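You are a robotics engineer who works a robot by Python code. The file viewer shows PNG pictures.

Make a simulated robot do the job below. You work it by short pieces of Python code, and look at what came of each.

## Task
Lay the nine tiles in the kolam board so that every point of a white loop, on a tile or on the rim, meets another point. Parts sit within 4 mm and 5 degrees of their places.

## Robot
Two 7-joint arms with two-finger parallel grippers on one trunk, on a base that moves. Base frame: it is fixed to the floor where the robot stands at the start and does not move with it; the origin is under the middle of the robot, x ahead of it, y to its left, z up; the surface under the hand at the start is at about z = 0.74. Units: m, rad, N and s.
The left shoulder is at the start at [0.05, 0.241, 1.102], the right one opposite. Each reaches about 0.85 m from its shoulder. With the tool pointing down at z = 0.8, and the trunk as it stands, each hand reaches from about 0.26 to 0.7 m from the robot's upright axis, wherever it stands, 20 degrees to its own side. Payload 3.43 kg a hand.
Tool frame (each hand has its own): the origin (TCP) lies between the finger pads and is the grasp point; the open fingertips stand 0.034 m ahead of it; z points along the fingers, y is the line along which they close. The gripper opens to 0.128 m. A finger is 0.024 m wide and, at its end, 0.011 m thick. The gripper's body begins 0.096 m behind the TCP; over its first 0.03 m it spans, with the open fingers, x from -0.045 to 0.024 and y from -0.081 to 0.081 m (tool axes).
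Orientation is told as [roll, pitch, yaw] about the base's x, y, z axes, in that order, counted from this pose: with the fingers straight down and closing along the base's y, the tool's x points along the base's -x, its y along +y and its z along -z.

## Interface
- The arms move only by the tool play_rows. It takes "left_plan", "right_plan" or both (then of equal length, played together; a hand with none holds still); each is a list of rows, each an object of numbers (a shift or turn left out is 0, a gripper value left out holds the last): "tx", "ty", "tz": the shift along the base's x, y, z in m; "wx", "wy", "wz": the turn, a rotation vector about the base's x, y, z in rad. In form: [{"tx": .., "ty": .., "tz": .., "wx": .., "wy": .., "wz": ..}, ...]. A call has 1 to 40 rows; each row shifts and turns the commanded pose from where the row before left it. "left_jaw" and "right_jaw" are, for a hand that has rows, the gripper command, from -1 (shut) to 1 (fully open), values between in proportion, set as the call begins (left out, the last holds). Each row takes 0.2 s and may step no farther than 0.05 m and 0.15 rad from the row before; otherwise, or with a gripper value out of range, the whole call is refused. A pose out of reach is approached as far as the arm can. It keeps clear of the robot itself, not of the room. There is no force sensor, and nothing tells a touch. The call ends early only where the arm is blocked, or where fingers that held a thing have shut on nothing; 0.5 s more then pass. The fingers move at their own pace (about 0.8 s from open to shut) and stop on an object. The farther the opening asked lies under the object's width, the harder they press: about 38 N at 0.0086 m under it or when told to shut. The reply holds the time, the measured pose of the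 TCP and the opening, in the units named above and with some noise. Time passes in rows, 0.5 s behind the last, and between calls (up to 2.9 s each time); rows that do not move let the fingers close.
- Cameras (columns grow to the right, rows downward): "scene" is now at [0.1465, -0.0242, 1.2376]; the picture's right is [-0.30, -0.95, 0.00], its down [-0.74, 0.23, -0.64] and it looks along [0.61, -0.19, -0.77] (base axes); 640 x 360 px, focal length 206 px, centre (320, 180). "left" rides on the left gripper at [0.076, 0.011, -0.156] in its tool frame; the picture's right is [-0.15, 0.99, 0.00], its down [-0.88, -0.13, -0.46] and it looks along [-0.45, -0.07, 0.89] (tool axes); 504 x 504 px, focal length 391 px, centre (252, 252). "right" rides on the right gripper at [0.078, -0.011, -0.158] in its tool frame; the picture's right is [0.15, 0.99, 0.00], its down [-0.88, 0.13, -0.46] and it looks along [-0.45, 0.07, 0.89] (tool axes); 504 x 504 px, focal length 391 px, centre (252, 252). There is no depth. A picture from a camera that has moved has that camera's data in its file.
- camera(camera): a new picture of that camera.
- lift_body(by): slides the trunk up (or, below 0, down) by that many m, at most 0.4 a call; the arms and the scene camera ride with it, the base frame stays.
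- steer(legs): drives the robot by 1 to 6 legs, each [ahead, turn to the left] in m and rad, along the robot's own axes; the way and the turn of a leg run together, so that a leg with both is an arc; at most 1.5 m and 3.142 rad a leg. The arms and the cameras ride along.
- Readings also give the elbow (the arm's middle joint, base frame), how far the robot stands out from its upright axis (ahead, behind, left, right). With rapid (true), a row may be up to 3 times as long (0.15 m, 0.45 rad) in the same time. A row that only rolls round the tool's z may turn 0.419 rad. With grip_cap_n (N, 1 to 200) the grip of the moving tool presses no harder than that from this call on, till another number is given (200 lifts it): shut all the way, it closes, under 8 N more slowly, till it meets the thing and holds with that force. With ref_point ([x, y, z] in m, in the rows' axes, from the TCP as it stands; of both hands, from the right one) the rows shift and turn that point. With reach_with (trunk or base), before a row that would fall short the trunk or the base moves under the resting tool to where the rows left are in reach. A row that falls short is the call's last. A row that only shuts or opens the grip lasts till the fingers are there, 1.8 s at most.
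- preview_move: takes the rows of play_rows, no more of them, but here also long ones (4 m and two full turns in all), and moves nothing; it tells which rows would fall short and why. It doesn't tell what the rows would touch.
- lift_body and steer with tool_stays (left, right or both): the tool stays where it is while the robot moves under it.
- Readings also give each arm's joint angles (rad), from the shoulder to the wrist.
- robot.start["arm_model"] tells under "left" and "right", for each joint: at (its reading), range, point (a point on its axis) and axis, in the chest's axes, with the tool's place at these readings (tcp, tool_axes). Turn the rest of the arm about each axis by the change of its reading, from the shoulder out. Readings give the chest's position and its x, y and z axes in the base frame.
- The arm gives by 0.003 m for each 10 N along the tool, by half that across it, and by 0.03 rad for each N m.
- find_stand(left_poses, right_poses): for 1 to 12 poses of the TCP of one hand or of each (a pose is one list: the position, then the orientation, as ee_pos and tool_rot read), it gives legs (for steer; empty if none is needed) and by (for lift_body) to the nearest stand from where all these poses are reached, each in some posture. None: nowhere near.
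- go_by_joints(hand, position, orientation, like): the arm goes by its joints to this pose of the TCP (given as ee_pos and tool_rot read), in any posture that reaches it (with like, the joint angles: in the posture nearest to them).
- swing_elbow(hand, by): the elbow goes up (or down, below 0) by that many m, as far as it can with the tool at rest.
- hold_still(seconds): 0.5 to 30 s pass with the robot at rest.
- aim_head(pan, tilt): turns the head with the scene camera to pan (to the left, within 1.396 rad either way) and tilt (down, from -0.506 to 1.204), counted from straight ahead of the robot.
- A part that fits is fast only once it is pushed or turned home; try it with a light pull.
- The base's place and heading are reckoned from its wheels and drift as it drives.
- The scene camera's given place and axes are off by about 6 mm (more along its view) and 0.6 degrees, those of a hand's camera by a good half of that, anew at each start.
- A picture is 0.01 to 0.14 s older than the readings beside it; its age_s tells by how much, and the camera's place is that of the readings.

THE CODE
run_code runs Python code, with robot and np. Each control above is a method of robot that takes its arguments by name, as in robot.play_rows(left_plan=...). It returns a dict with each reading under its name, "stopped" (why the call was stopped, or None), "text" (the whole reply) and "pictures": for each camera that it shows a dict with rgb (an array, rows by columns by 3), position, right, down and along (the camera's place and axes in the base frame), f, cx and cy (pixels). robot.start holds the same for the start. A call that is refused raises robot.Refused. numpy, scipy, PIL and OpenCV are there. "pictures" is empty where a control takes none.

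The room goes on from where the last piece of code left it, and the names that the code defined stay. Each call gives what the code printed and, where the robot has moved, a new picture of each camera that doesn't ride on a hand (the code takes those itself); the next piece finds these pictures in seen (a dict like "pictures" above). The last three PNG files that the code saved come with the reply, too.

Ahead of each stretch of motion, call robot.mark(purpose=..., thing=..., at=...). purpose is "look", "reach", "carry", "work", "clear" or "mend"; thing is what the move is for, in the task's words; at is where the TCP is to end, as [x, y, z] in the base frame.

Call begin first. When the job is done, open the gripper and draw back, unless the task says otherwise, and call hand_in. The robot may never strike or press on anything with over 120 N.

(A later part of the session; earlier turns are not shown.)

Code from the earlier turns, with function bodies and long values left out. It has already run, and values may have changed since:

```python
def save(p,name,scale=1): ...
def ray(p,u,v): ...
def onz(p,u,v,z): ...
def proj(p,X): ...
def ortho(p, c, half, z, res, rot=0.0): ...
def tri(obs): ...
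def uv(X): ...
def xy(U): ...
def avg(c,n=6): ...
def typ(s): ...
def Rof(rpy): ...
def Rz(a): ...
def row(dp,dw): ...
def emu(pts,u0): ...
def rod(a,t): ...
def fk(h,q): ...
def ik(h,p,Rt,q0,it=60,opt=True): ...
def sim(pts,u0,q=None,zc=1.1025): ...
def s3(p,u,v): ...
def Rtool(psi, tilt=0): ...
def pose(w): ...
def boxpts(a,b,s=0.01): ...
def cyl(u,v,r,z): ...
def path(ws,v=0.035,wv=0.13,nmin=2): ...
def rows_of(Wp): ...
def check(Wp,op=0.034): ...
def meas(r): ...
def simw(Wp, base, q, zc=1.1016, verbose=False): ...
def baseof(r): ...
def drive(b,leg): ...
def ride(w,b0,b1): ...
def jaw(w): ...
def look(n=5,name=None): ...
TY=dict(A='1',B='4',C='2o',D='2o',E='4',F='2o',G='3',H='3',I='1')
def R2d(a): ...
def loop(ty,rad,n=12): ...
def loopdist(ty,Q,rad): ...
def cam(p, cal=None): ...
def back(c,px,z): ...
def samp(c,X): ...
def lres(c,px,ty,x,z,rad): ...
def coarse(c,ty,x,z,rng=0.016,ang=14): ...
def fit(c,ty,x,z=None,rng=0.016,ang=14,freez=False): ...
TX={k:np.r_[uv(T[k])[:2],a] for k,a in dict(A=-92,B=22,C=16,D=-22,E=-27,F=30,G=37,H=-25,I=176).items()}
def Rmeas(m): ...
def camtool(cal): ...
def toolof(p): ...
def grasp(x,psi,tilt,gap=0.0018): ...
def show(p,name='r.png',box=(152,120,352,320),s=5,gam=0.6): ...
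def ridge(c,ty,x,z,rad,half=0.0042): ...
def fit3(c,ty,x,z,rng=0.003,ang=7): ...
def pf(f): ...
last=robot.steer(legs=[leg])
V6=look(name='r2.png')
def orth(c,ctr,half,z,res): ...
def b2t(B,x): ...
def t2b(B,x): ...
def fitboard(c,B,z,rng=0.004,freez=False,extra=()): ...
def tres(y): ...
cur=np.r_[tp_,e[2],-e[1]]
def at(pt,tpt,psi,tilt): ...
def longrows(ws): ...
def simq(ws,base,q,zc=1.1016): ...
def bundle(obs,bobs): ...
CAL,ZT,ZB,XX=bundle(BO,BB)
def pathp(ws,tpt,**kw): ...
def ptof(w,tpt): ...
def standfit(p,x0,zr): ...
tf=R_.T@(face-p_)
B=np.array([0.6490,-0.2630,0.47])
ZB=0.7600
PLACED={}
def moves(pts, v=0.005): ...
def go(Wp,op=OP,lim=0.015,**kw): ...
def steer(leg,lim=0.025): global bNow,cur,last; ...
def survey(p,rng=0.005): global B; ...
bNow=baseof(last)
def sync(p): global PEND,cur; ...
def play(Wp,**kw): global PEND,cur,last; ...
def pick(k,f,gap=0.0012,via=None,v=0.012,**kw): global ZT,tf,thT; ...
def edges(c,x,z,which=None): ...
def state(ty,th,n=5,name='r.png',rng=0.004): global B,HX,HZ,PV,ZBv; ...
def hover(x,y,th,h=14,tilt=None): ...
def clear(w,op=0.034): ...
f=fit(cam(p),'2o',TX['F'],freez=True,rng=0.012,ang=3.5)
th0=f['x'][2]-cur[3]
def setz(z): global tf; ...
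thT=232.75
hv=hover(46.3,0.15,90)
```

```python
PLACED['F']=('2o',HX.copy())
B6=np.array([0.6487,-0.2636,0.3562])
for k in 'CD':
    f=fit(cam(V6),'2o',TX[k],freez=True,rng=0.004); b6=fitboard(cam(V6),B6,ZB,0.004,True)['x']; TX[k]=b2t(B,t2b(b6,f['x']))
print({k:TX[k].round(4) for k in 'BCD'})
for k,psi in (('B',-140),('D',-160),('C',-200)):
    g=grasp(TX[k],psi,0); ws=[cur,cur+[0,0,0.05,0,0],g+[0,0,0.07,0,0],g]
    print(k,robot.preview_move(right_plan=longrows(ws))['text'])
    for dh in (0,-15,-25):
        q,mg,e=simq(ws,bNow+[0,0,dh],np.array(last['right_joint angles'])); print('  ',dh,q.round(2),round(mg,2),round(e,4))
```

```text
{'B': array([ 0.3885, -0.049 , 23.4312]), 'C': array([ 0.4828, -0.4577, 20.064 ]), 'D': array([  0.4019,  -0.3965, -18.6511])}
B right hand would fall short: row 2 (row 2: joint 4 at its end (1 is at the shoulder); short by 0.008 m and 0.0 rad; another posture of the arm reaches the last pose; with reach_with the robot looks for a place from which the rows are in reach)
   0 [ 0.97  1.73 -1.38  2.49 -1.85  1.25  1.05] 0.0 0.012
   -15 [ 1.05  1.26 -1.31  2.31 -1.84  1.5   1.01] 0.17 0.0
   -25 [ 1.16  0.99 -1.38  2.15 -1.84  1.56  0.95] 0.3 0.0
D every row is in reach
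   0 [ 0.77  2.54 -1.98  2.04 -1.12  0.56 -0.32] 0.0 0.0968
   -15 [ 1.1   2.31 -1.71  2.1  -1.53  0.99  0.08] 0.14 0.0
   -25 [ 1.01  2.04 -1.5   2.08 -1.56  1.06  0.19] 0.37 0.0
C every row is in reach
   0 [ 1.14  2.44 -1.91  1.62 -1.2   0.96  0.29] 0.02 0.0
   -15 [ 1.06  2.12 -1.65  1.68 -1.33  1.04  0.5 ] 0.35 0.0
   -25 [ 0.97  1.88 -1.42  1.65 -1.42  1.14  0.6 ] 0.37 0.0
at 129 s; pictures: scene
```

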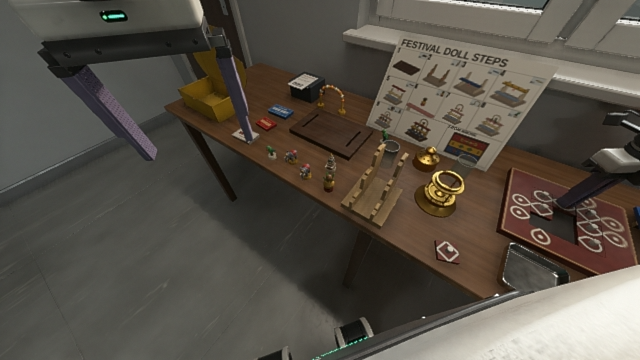

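```python
leg=[0,-0.385]; b2=drive(bNow,leg)
up=ride(np.r_[TX['C'][:2],0.865,-182,0],b2,bNow); print(up)
robot.mark(purpose='clear',thing='two-point tile',at=list(xy(up[:3])))
play([cur,cur],right_jaw=jaw(0.026))
go(path([cur,cur+[-0.002,0,0.03,0,0],up],v=0.028))
p=look(name='r.png'); survey(p)
robot.mark(purpose='reach',thing='two-point tile in front of the planks',at=list(xy([*TX['C'][:2],0.787])))
steer(leg)
p=look(name='r2.png'); f=fit(cam(p),'2o',TX['C'],freez=True,rng=0.012,ang=3.5); pf(f); sync(p)
```

```text
[   0.60650417   -0.23008351    0.865      -159.94112489    0.        ]
t 129.4 stopped None cmd [   0.6948   -0.2624    0.796  -141.8595    0.    ] err [ 1.2  1.8  0.7 -0.1  0.3  0.2] w 0.0265 q [ 1.1   1.74 -1.48  1.16 -1.35  1.27 -0.33]
6 rows {} every row is in reach
t 131.1 stopped None cmd [   0.6065   -0.2301    0.865  -159.9411    0.    ] err [ 0.2  1.6  0.6 -0.  -0.   0.3] w 0.0265 q [ 1.18  2.02 -1.36  1.7  -1.43  1.4   0.28]
(array([ 0.646 , -0.2636,  0.632 ]), 0.7606, 0.09, [96, 96, 31, 74, 96, 76])
I [-48.48 -48.4 ] 89.78 67 0.06
G [ -1.05 -47.94] -0.56 96 0.06
H [-0.15 48.75] -180.33 96 0.06
E [ 47.92 -48.68] -89.91 96 0.05
A [48.72 48.82] -89.93 96 0.05
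F [48.22  1.38] 90.09 96 0.05
ride {}
t 132.9 stopped None base [-0.039 -0.028 31.399] cur [   0.4822   -0.4594    0.865  -182.1883    0.    ] meas [  0.4824  -0.4587   0.8653 177.9034  -0.      -0.0573] w 0.0265
(array([ 0.4824, -0.457 , 20.0016]), 0.7511, 0.05, 96)
sync [-0.8  0.5  0.1] [ 0.02 -0.06  0.04]
at 133 s; pictures: scene, r.png, r2.png
```

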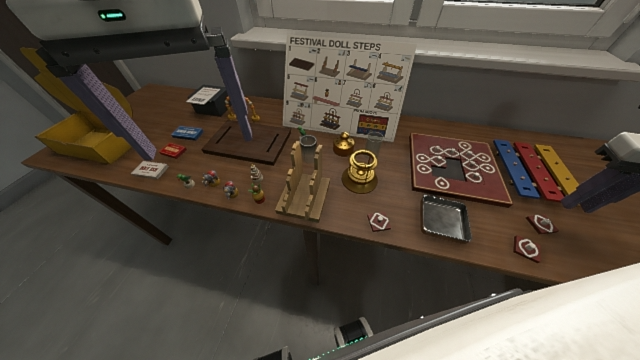

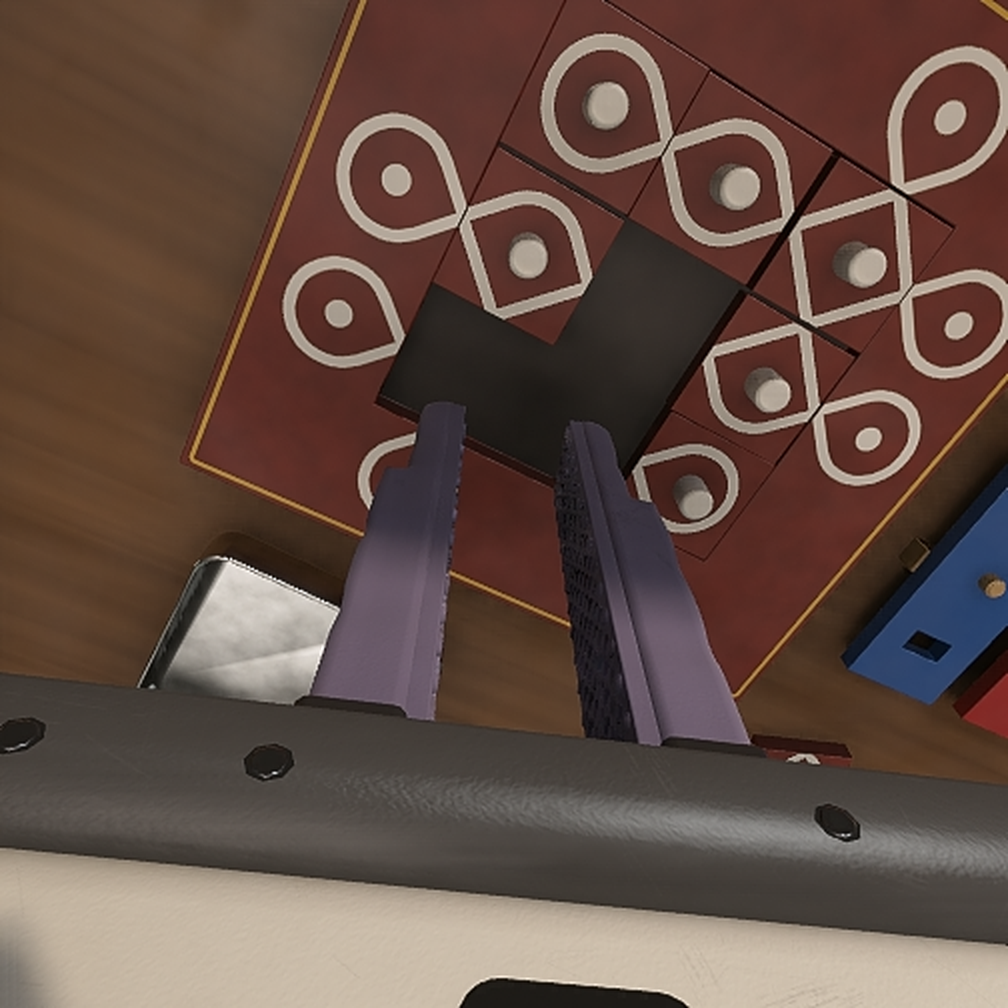

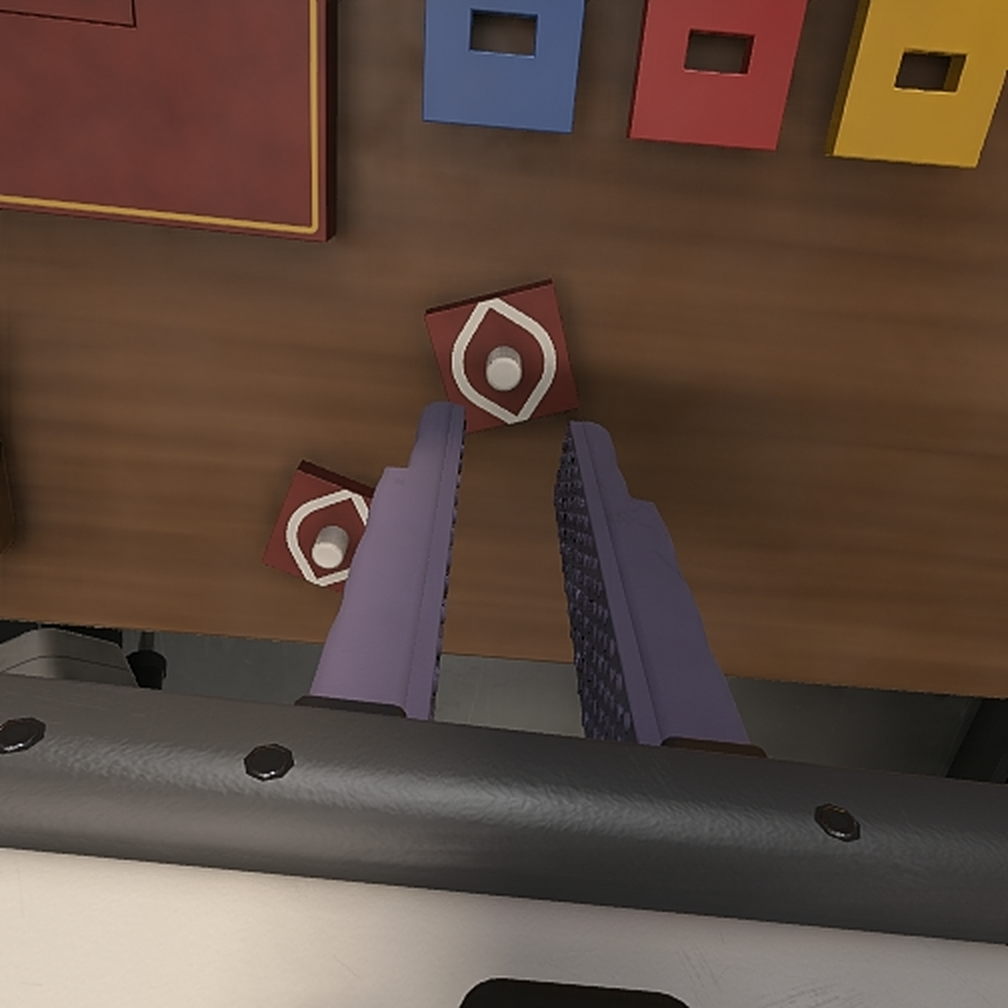

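```python
def pick(k,f,gap=0.0014,v=0.012,**kw):
    global tf,ZT,thT
    TX[k]=f['x']; ZT=0.5*(f['z']+0.7513); assert abs(f['z']-0.7513)<0.003
    th0=f['x'][2]
    play(path([cur,grasp(f['x'],cur[3],cur[4],gap)],v=v),**kw)
    p=look(); f=fit(cam(p),TY[k],f['x'],rng=0.004,ang=3.5,freez=True); pf(f); p_,R_=toolof(p)
    t0=R_.T@(np.r_[f['x'][:2],f['z']]-p_); print('knob base in tool',(t0*1e3).round(1)); assert t0[2]<0.0375
    play([cur,cur],right_jaw=-1)
    p=look(); show(p,'c1.png'); p_,R_=toolof(p); X=p_+R_@t0; f=fit3(cam(p),TY[k],np.r_[X[:2],th0],X[2]); pf(f)
    tf=R_.T@(np.r_[f['x'][:2],X[2]]-p_); thT=th0-cur[3]; print('tf',tf*1e3,thT)
    assert 0.009<last['right_grip_width']<0.013
TX['D']=TX['D']+f['x']-TX['C']
pick('C',f,v=0.018)
hv=hover(-1.8,0.45,90); print(hv)
robot.mark(purpose='carry',thing='two-point tile to the centre of the kolam board',at=list(xy(hv[:3]-[0,0,0.014])))
go(path([cur,cur+[0.003,0.003,0.035,1,0],[0.565,-0.36,0.852,-147,0],hv+[-0.004,-0.003,0.022,-1,0],hv],v=0.028),op=0.012)
state('2o',0)
```

```text
t 134.5 stopped None cmd [   0.4824   -0.457     0.7866 -182.1504    0.    ] err [ 1.  -1.4  0.5 -0.1  0.1  0.1] w 0.0265 q [ 1.12  1.94 -1.56  1.66 -1.44  1.15  0.28]
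(array([ 0.4829, -0.4581, 20.066 ]), 0.751, 0.05, 48)
knob base in tool [ 0.9 -0.7 35.8]
t 136.0 stopped None cmd [   0.4824   -0.457     0.7866 -182.1504    0.    ] err [-0.5  0.7 -0.1 -0.1 -0.   0.1] w 0.0114 q [ 1.12  1.94 -1.56  1.67 -1.44  1.15  0.28]
(array([ 0.4827, -0.458 , 19.7116]), 0.752, 0.04, 27)
tf [ 0.71711857 -0.1657517  35.83258994] 202.1520000119815
[   0.64410552   -0.26392938    0.80983259 -111.52002152    0.        ]
13 rows {} every row is in reach
t 139.1 stopped None cmd [   0.6441   -0.2639    0.8098 -111.52      0.    ] err [ 0.6 -0.8 -0.7  0.1 -0.   0.4] w 0.0114 q [ 1.21  1.25 -1.27  1.23 -1.67  1.5  -0.68]
(array([ 0.645 , -0.2646,  0.6211]), 0.7601, 0.09, [67, 96, 96, 72, 14, 96, 35, 16, 96, 75, 96, 96])
(array([ 0.644 , -0.2642, 90.7035]), 0.7735, 0.03, 27)
expected angle 90.89 edges [(0, 22, 0.08, -0.11, 0.09), (3, 20, 0.16, 0.11, 0.16)]
tool err [-0.5 -0.9 -0.5] in-hand shift [-0.  0.] | tile in board mm [-1.04  0.42] deg 89.97 height 13.3
at 139 s; pictures: scene, c1.png, r.png
```

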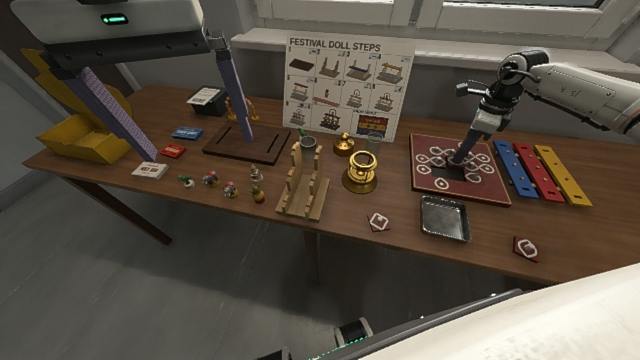

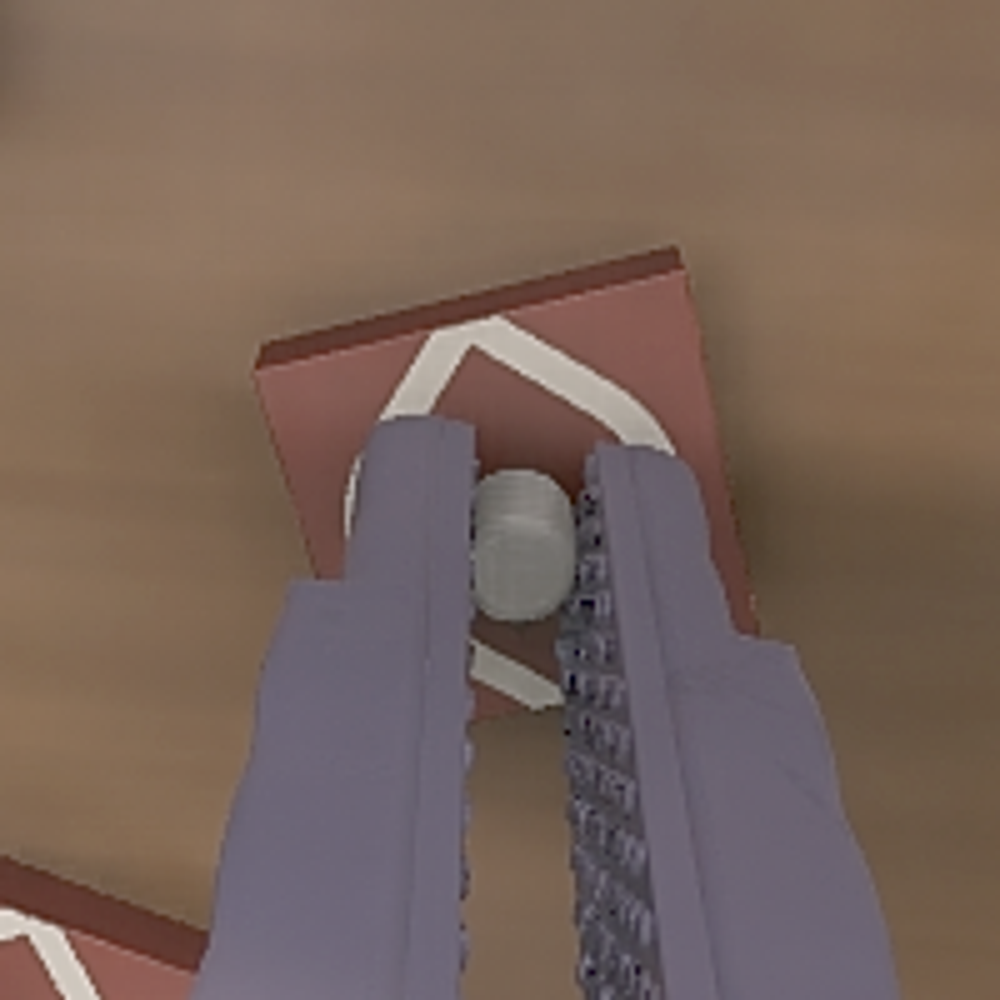

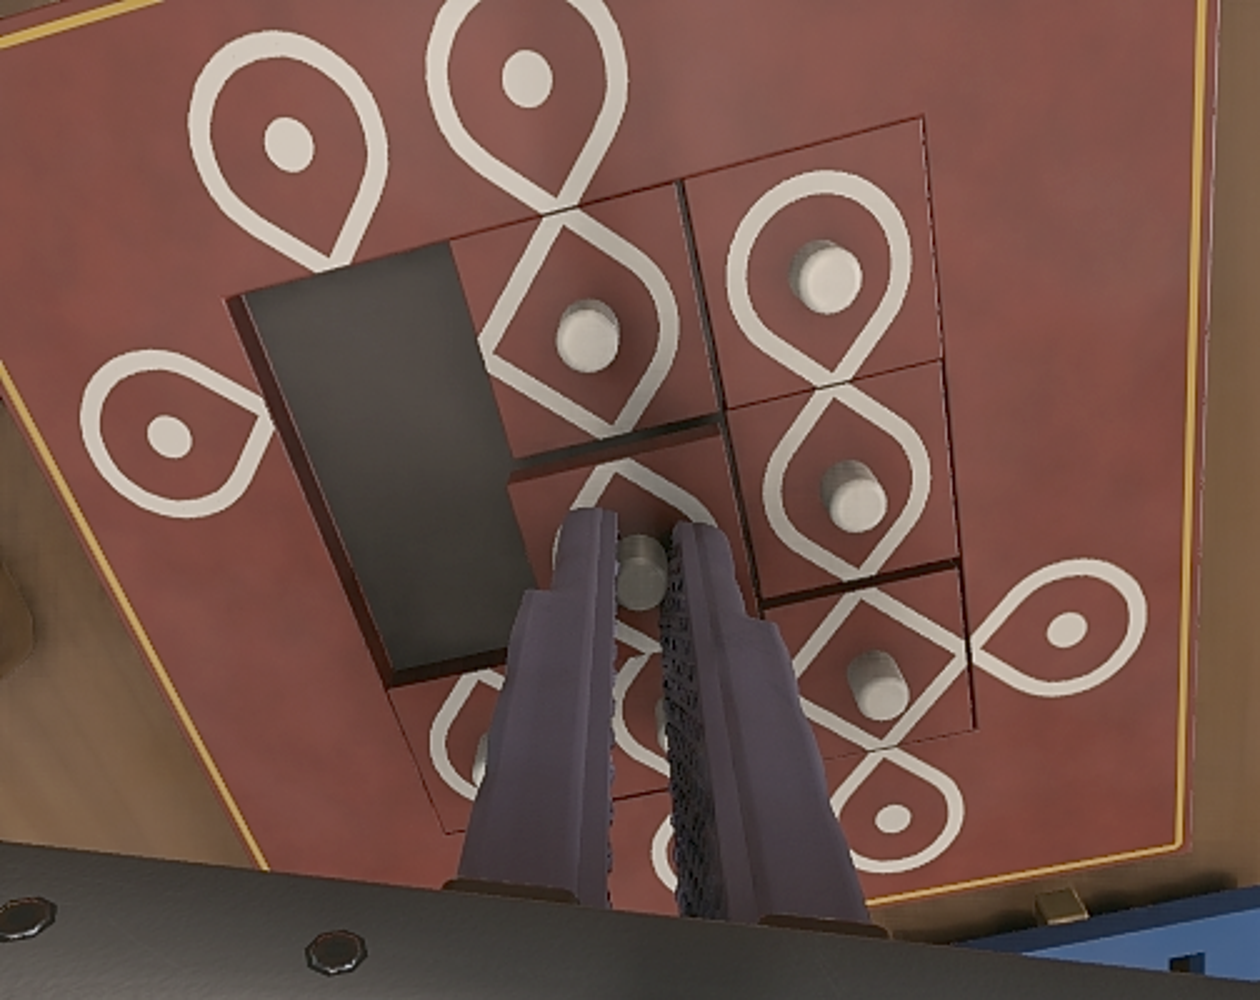

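```python
moves([(-0.5,0.42,90,7),(1.1,0.42,90,-0.2)],v=0.004)
state('2o',0)
```

```text
t 140.3 stopped None cmd [   0.6462   -0.2639    0.7963 -111.4925    0.    ] err [ 2.6 -0.5  1.7 -0.  -0.   0.4] w 0.0114 q [ 1.19  1.24 -1.27  1.21 -1.67  1.47 -0.68]
(array([ 0.6453, -0.2655,  0.6533]), 0.7592, 0.11, [67, 96, 96, 68, 18, 96, 36, 14, 96, 69, 96, 96])
(array([ 0.6463, -0.2646, 90.6532]), 0.7602, 0.04, 27)
expected angle 90.82 edges [(0, 14, 0.05, -0.08, 0.56), (3, 22, 0.27, 0.24, 0.32)]
tool err [-0.3 -1.4 -0.3] in-hand shift [0. 0.] | tile in board mm [1.01 0.88] deg 90.0 height 1.0
at 140 s; pictures: scene, r.png
```

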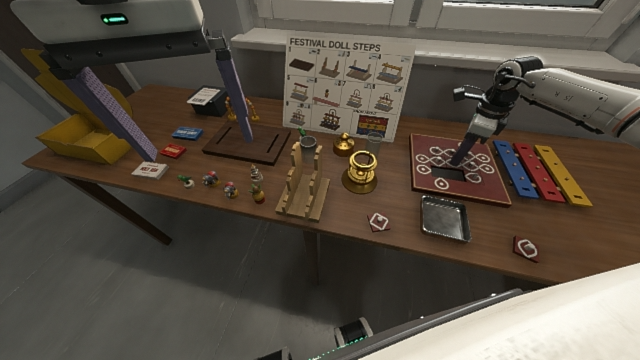

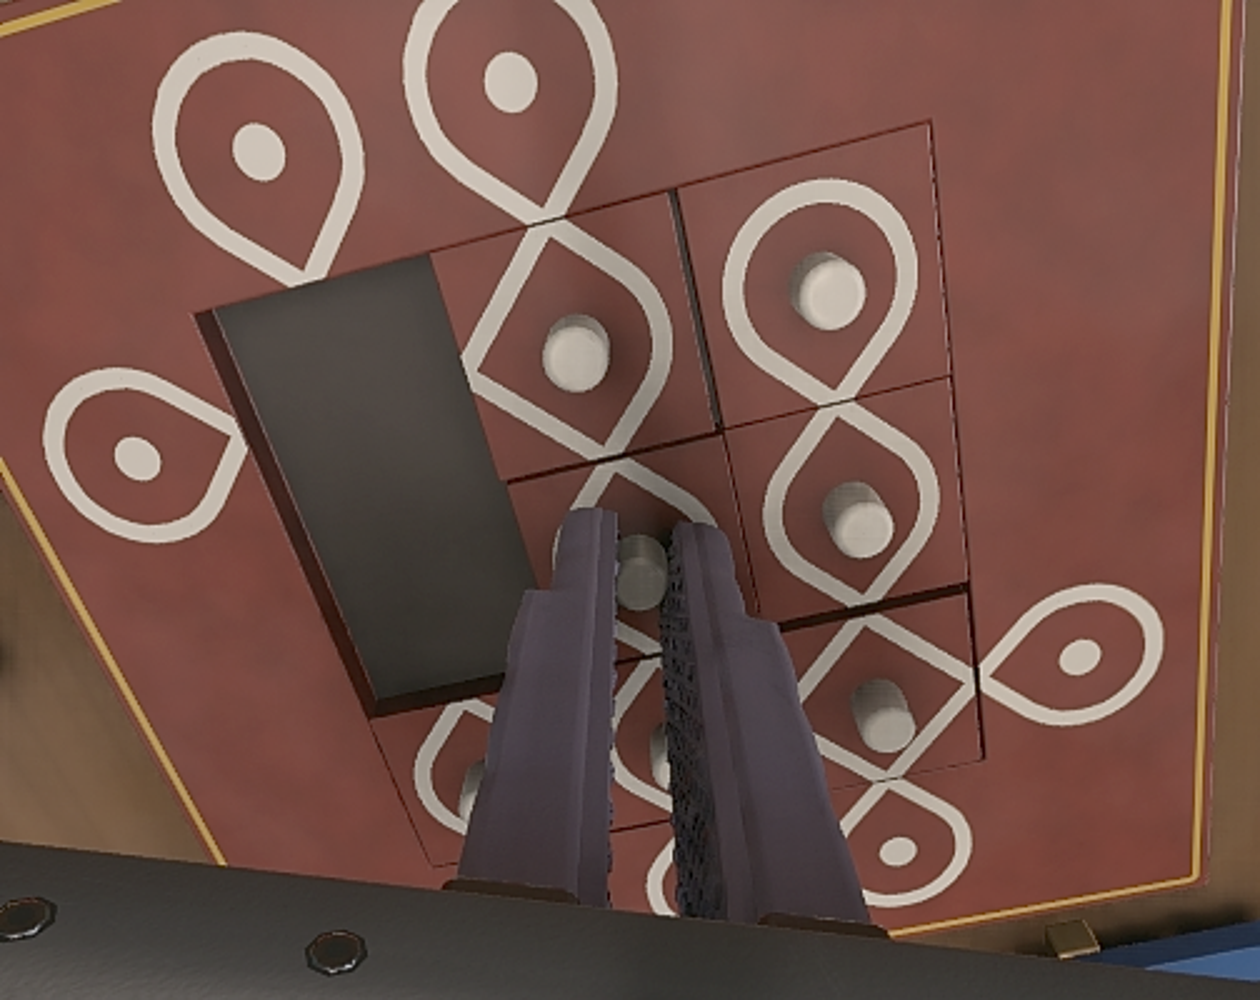

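```python
PLACED['C']=('2o',HX.copy())
def release():
    dz=-min(max(HZ,0),0.001); w=cur+[0,0,dz,0,0]
    play([cur,w,w] if dz<-0.0004 else [cur,cur],right_jaw=jaw(0.026)); assert last['right_grip_width']>0.016
g=grasp(TX['B'],-112,0)
robot.mark(purpose='clear',thing='two-point tile',at=list(xy(cur[:3]+[0,0,0.03])))
release()
robot.mark(purpose='reach',thing='four-point tile at the front of the table',at=list(xy(g[:3])))
go(path([cur,cur+[-0.002,0.002,0.03,0,0],[0.52,-0.165,0.85,-112,0],g+[0,0,0.04,0,0]],v=0.033),lim=0.02)
p=look(name='r2.png'); f=fit(cam(p),'4',TX['B'],freez=True,rng=0.008,ang=3.5); pf(f); sync(p)
pick('B',f)
hv=hover(-48.1,46.3,0); print(hv)
robot.mark(purpose='carry',thing='four-point tile to the near left place of the kolam board',at=list(xy(hv[:3]-[0,0,0.014])))
go(path([cur,cur+[0.003,-0.003,0.035,0,0],[0.49,-0.14,0.85,-123,0],hv+[-0.005,0.003,0.02,0.5,0],hv],v=0.028),op=0.012)
state('4',0)
```

```text
t 140.9 stopped None cmd [   0.6462   -0.2639    0.7953 -111.4925    0.    ] err [ 1.3  0.4  0.1  0.1  0.3 -0.1] w 0.0266 q [ 1.19  1.23 -1.27  1.2  -1.67  1.47 -0.69]
13 rows {'tray': 0.045} every row is in reach
t 143.9 stopped None cmd [   0.3885   -0.049     0.827  -112.        0.    ] err [ 1.8  0.8  0.1 -0.1  0.3  0.1] w 0.0266 q [ 1.22  1.06 -1.31  2.22 -1.74  1.64  0.49]
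(array([ 0.3879, -0.0518, 23.1838]), 0.7527, 0.06, 79)
sync [ 0.3 -0.8  1.3] [-0.24 -0.11  0.17]
t 145.3 stopped None cmd [   0.3879   -0.0518    0.7874 -111.827     0.    ] err [ 0.8  2.1 -0.7 -0.2  0.3  0. ] w 0.0266 q [ 1.13  1.06 -1.36  2.2  -1.84  1.56  0.47]
(array([ 0.3923, -0.0533, 23.11  ]), 0.7518, 0.09, 45)
knob base in tool [-0.3  4.1 35.4]
t 146.9 stopped None cmd [   0.3879   -0.0518    0.7874 -111.827     0.    ] err [ 0.7  2.1 -0.8 -0.2  0.2  0. ] w 0.0113 q [ 1.13  1.06 -1.36  2.2  -1.84  1.56  0.47]
(array([ 0.3884, -0.0516, 23.1382]), 0.7518, 0.06, 34)
tf [-0.20919141 -0.10569328 35.36225931] 135.01074862787016
[   0.59684731   -0.21968368    0.80936226 -134.35748936    0.        ]
13 rows {'frames': 0.049, 'tray': 0.029} every row is in reach
t 150.0 stopped None cmd [   0.5968   -0.2197    0.8094 -134.3575    0.    ] err [ 1.1  0.6 -3.2 -0.3 -0.2  0. ] w 0.0113 q [ 1.18  1.3  -1.27  1.51 -1.67  1.49 -0.04]
(array([ 0.646 , -0.2643,  0.7077]), 0.7599, 0.13, [96, 96, 62, 42, 96, 0, 42, 82, 96, 68, 96, 88, 96])
(array([ 0.5968, -0.219 ,  0.6065]), 0.7715, 0.07, 33)
expected angle 0.59 edges [(1, 22, 0.02, 0.03, 0.08), (3, 13, -0.2, -0.06, 0.37)]
tool err [ 0.1  0.7 -2.5] in-hand shift [-0.  0.] | tile in board mm [-48.63  45.92] deg -0.07 height 11.6
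at 150 s; pictures: scene, r2.png, c1.png, r.png
```

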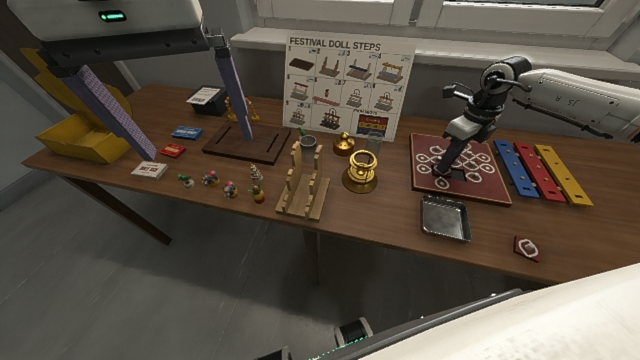

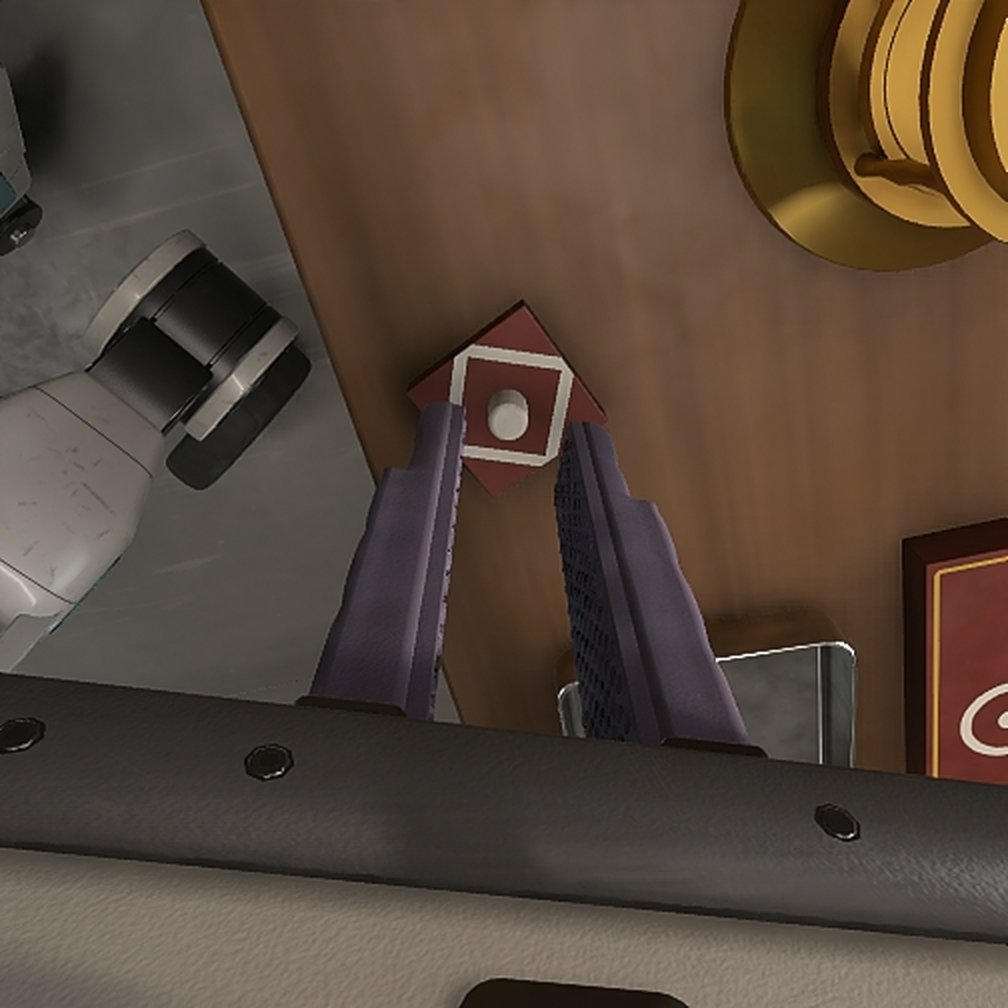

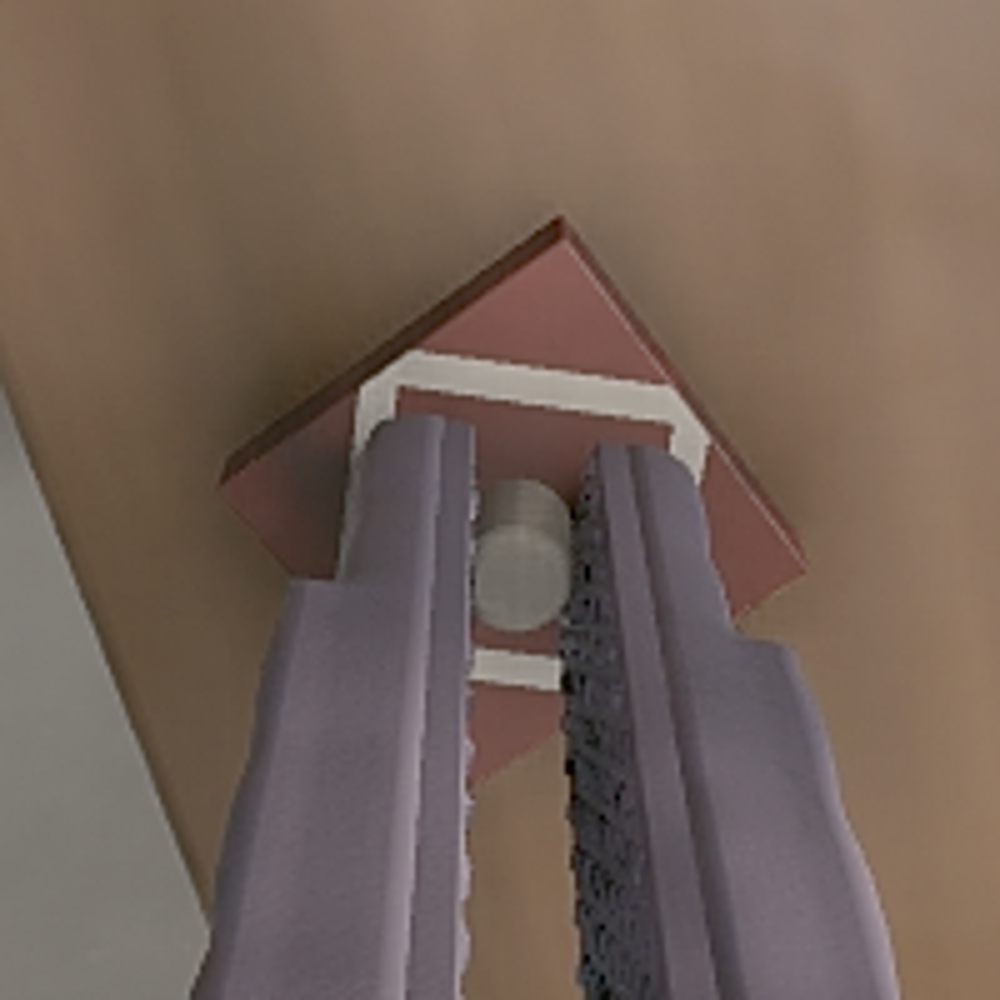

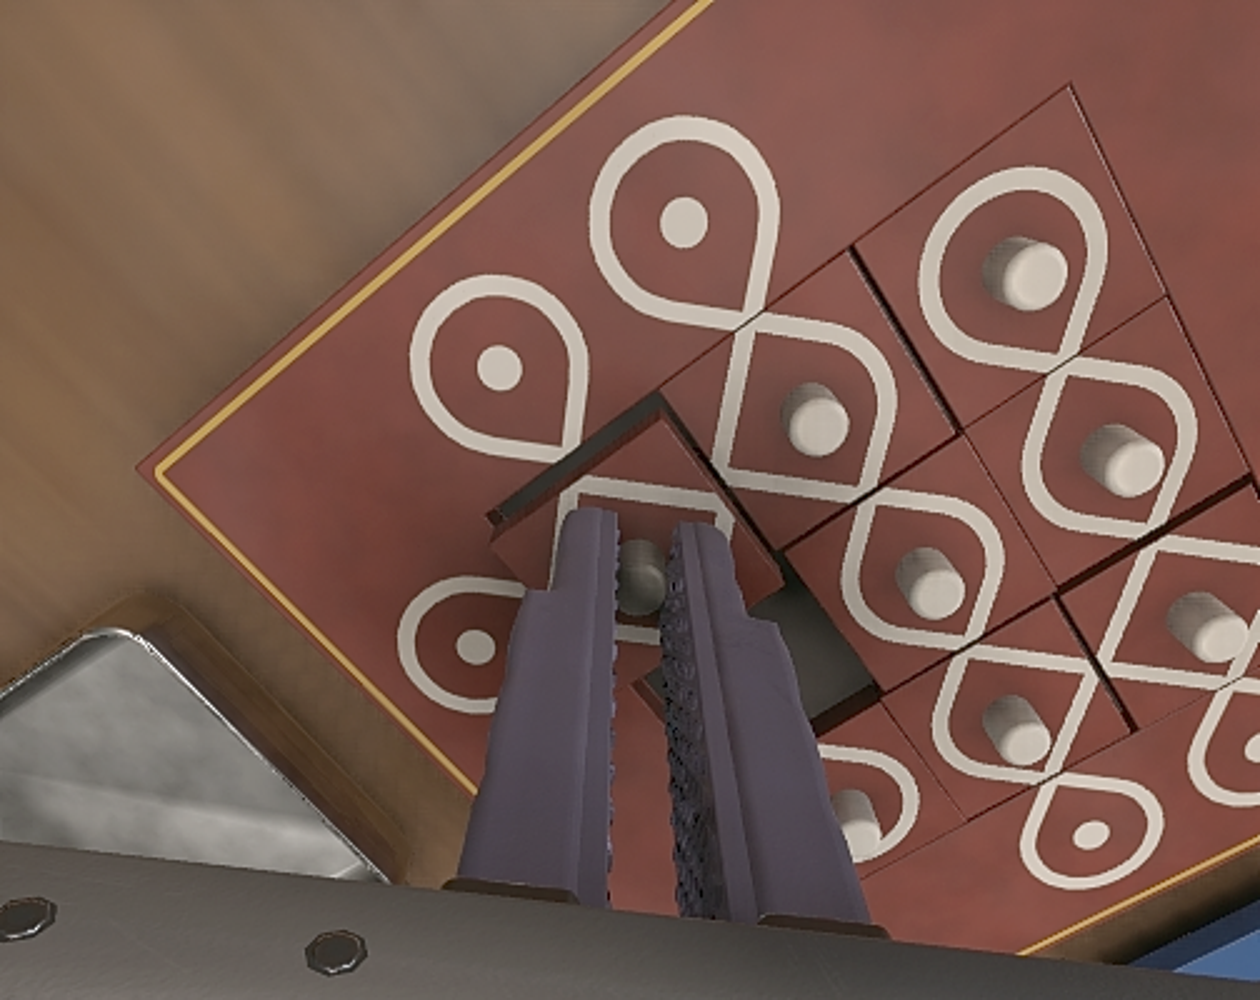

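```python
survey(PV)
moves([(-48.15,46.5,0,9.5),(-48.1,47.2,0,5)],v=0.004)
state('4',0,name='r2.png')
assert HZ<0.0072
moves([(-48.1,48.8,0,-0.4)],v=0.004)
state('4',0)
```

```text
(array([ 0.646 , -0.2643,  0.7055]), 0.7599, 0.08, [96, 96, 62, 42, 96, 0])
I [-48.52 -48.35] 89.57 42 0.07
G [ -1.06 -47.91] -0.5 82 0.07
H [-0.17 48.79] -180.24 96 0.05
E [ 47.88 -48.67] -89.96 68 0.05
A [48.69 48.84] -90.04 96 0.05
F [48.5   1.41] 90.16 88 0.05
C [1.1  0.41] 90.12 96 0.06
t 151.0 stopped None cmd [   0.5974   -0.2184    0.8027 -134.2863    0.    ] err [ 1.2 -0.1 -2.5 -0.4 -0.2  0.1] w 0.0113 q [ 1.17  1.3  -1.27  1.51 -1.67  1.47 -0.04]
(array([ 0.6451, -0.2651,  0.6251]), 0.7615, 0.07, [96, 96, 61, 38, 96, 0, 42, 80, 96, 64, 96, 88, 96])
(array([ 0.5967, -0.2188,  0.4857]), 0.7675, 0.07, 33)
expected angle 0.47 edges [(0, 21, 0.22, 0.21, 0.24), (1, 22, 0.07, -0.05, 0.06), (3, 13, -0.19, -0.13, 0.14)]
tool err [-0.6 -0.4  0.1] in-hand shift [-0. -0.] | tile in board mm [-47.85  46.8 ] deg -0.19 height 6.0
t 151.8 stopped None cmd [   0.5971   -0.2164    0.7963 -134.0969    0.    ] err [-0.5 -0.1 -0.  -0.6 -0.2  0.1] w 0.0113 q [ 1.16  1.29 -1.27  1.51 -1.68  1.46 -0.04]
(array([ 0.6463, -0.2646,  0.5857]), 0.7611, 0.06, [96, 96, 58, 26, 96, 0, 44, 78, 96, 59, 96, 87, 96])
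(array([ 0.5971, -0.2166,  0.4337]), 0.7613, 0.08, 34)
expected angle 0.44 edges [(0, 21, 0.21, 0.12, 0.05), (1, 22, 0.44, -1.23, 0.33), (2, 10, -0.39, 1.77, 0.31), (3, 13, -0.17, -0.04, 0.07)]
tool err [ 0.1 -0.1  0.4] in-hand shift [-0. -0.] | tile in board mm [-48.71  48.57] deg -0.03 height 0.3
at 152 s; pictures: scene, r2.png, r.png
```

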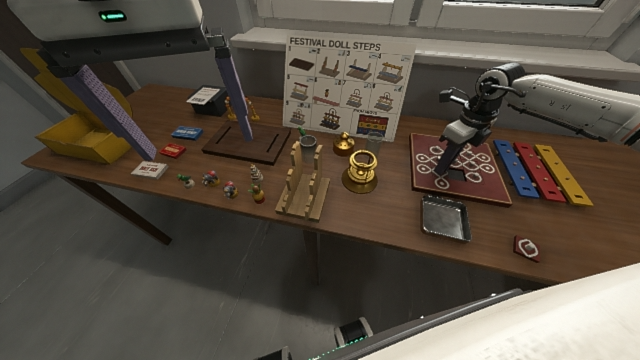

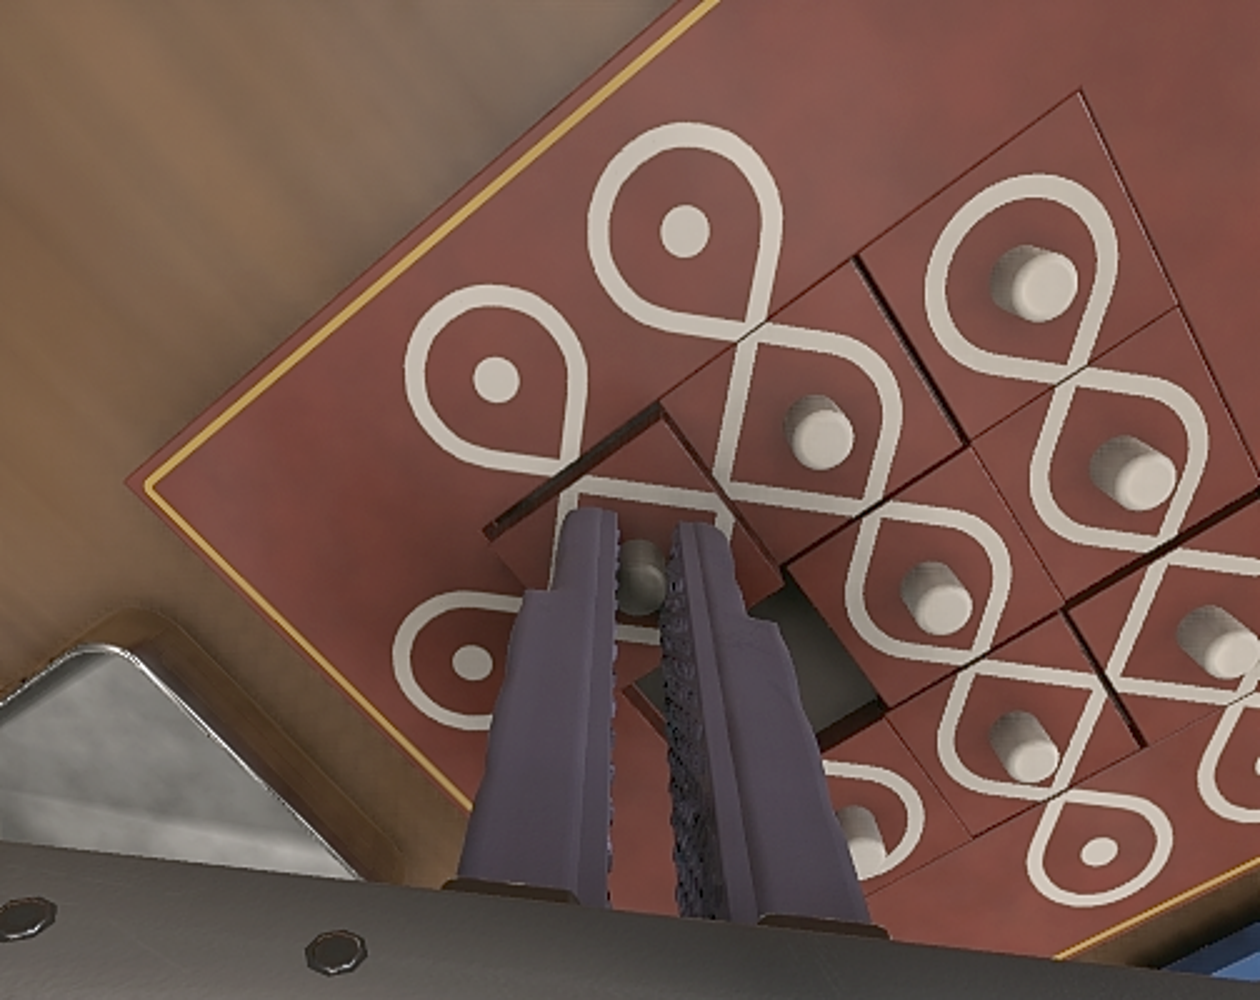

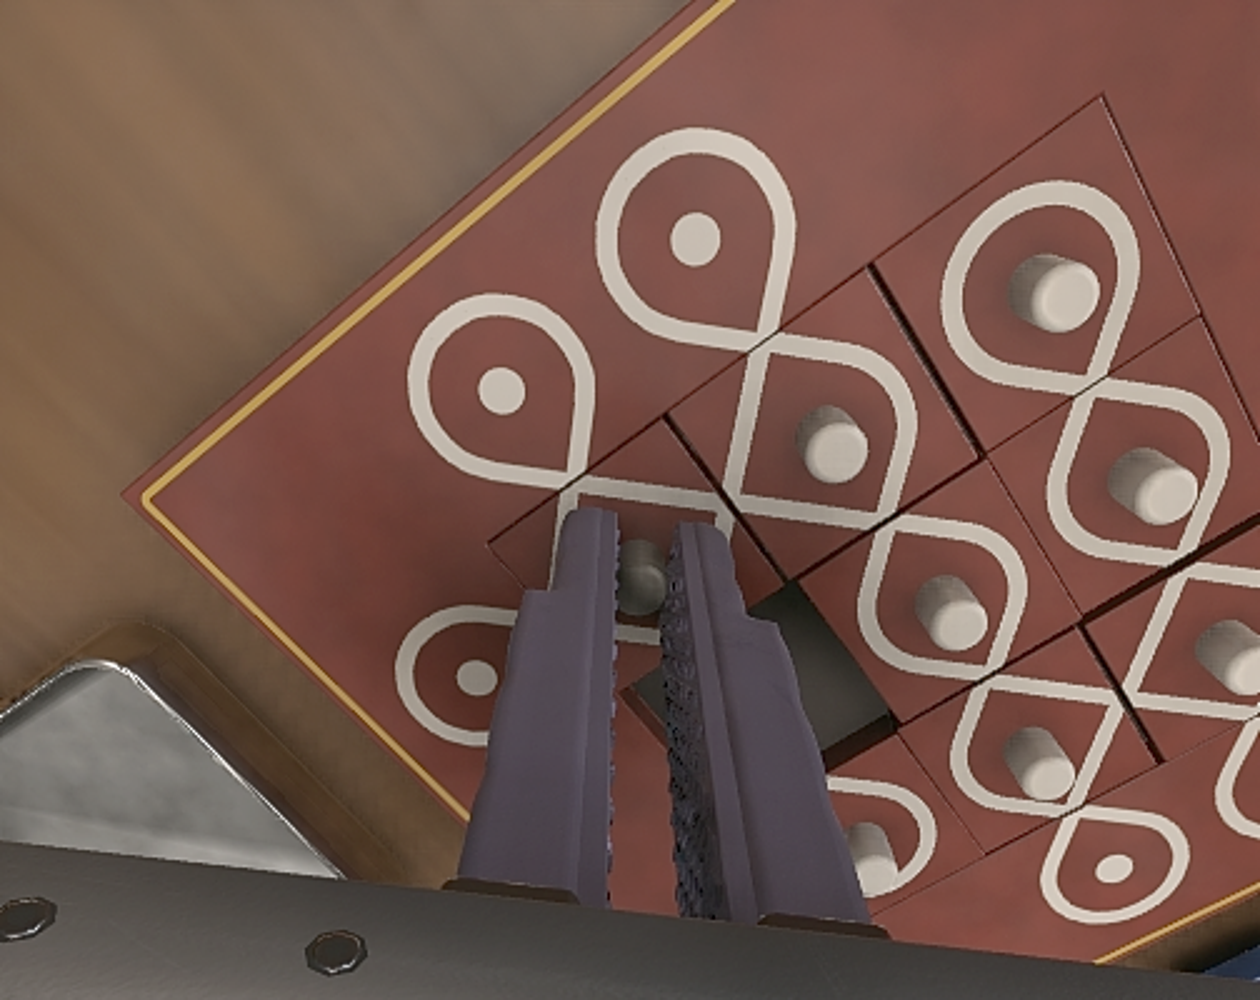

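```python
PLACED['B']=('4',HX.copy())
g=grasp(TX['D'],-105,0)
robot.mark(purpose='clear',thing='four-point tile',at=list(xy(cur[:3]+[0,0,0.03])))
release()
robot.mark(purpose='reach',thing='last two-point tile',at=list(xy(g[:3])))
go(path([cur,cur+[-0.002,-0.002,0.03,0,0],[0.50,-0.305,0.85,-120,0],g+[0,0,0.04,0,0]],v=0.033),lim=0.02)
p=look(name='r2.png'); f=fit(cam(p),'2o',TX['D'],freez=True,rng=0.008,ang=3.5); pf(f); sync(p)
pick('D',f)
hv=hover(-47.5,0.3,-90); print(hv)
robot.mark(purpose='carry',thing='two-point tile to the near middle place of the kolam board',at=list(xy(hv[:3]-[0,0,0.014])))
go(path([cur,cur+[0.003,0.002,0.035,-1,0],[0.50,-0.335,0.85,-140,0],hv+[-0.004,-0.002,0.022,1,0],hv],v=0.028),op=0.012)
state('2o',0); survey(PV)
```

```text
t 152.5 stopped None cmd [   0.5971   -0.2164    0.7963 -134.0969    0.    ] err [ 0.7 -1.8 -2.3 -0.1 -0.2  0.1] w 0.0256 q [ 1.16  1.29 -1.28  1.51 -1.68  1.46 -0.05]
11 rows {'tray': 0.045} every row is in reach
t 155.1 stopped None cmd [   0.4014   -0.3958    0.8278 -105.        0.    ] err [-0.7  1.  -0.3 -0.1 -0.2 -0.1] w 0.0256 q [ 1.17  2.18 -1.52  2.12 -1.51  1.22 -0.82]
(array([  0.402 ,  -0.396 , -18.6842]), 0.7503, 0.04, 76)
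sync [ 0.2  0.4 -1.5] [ 0.47 -0.04 -0.06]
t 156.4 stopped None cmd [   0.402    -0.396     0.7862 -105.0591    0.    ] err [-0.1  0.2  0.9 -0.3  0.3 -0.1] w 0.0256 q [ 1.14  2.11 -1.62  2.09 -1.59  1.1  -0.78]
(array([  0.4003,  -0.3959, -19.0376]), 0.7513, 0.05, 50)
knob base in tool [ 0.4 -0.5 35.9]
t 158.1 stopped None cmd [   0.402    -0.396     0.7862 -105.0591    0.    ] err [-0.2  0.3  1.  -0.3  0.3 -0.1] w 0.0115 q [ 1.14  2.11 -1.62  2.09 -1.59  1.1  -0.78]
(array([ 0.4006, -0.3959, -1.6157]), 0.7515, 0.05, 26)
tf [ 0.51482769 -0.12792006 35.89950633] 86.37490550990978
[   0.59827367   -0.26498891    0.80989951 -175.78923965    0.        ]
13 rows {'tray': 0.034} every row is in reach
t 161.2 stopped None cmd [   0.5983   -0.265     0.8099 -175.7892    0.    ] err [ 0.   0.4  0.8 -0.2  0.1  0.2] w 0.0113 q [ 1.11  1.38 -1.2   1.49 -1.65  1.48  0.57]
(array([ 0.6459, -0.2647,  0.6135]), 0.761, 0.07, [96, 96, 96, 62, 96, 0, 76, 96, 96, 93, 47, 62, 96, 96])
(array([ 0.5983, -0.2647, 96.8281]), 0.7749, 0.06, 26)
loop angle differs
expected angle -89.52 edges [(1, 24, 0.21, 0.08, 0.12), (2, 15, 0.56, -1.38, 0.35)]
tool err [-0.4  0.3  0.9] in-hand shift [-0. -0.] | tile in board mm [-47.6    0.47] deg -90.06 height 13.9
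(array([ 0.6459, -0.2646,  0.6184]), 0.761, 0.08, [96, 96, 96, 62, 96, 0])
I [-48.45 -48.47] 89.79 76 0.05
G [ -1.03 -47.98] -0.56 96 0.05
H [-0.14 48.72] -180.24 96 0.04
E [ 47.92 -48.69] -89.9 93 0.03
A [48.74 48.77] -90.13 47 0.03
F [48.54  1.36] 90.11 62 0.03
C [1.15 0.35] 90.06 96 0.04
B [-48.6   48.61] 0.29 96 0.04
at 161 s; pictures: scene, r2.png, c1.png, r.png
```

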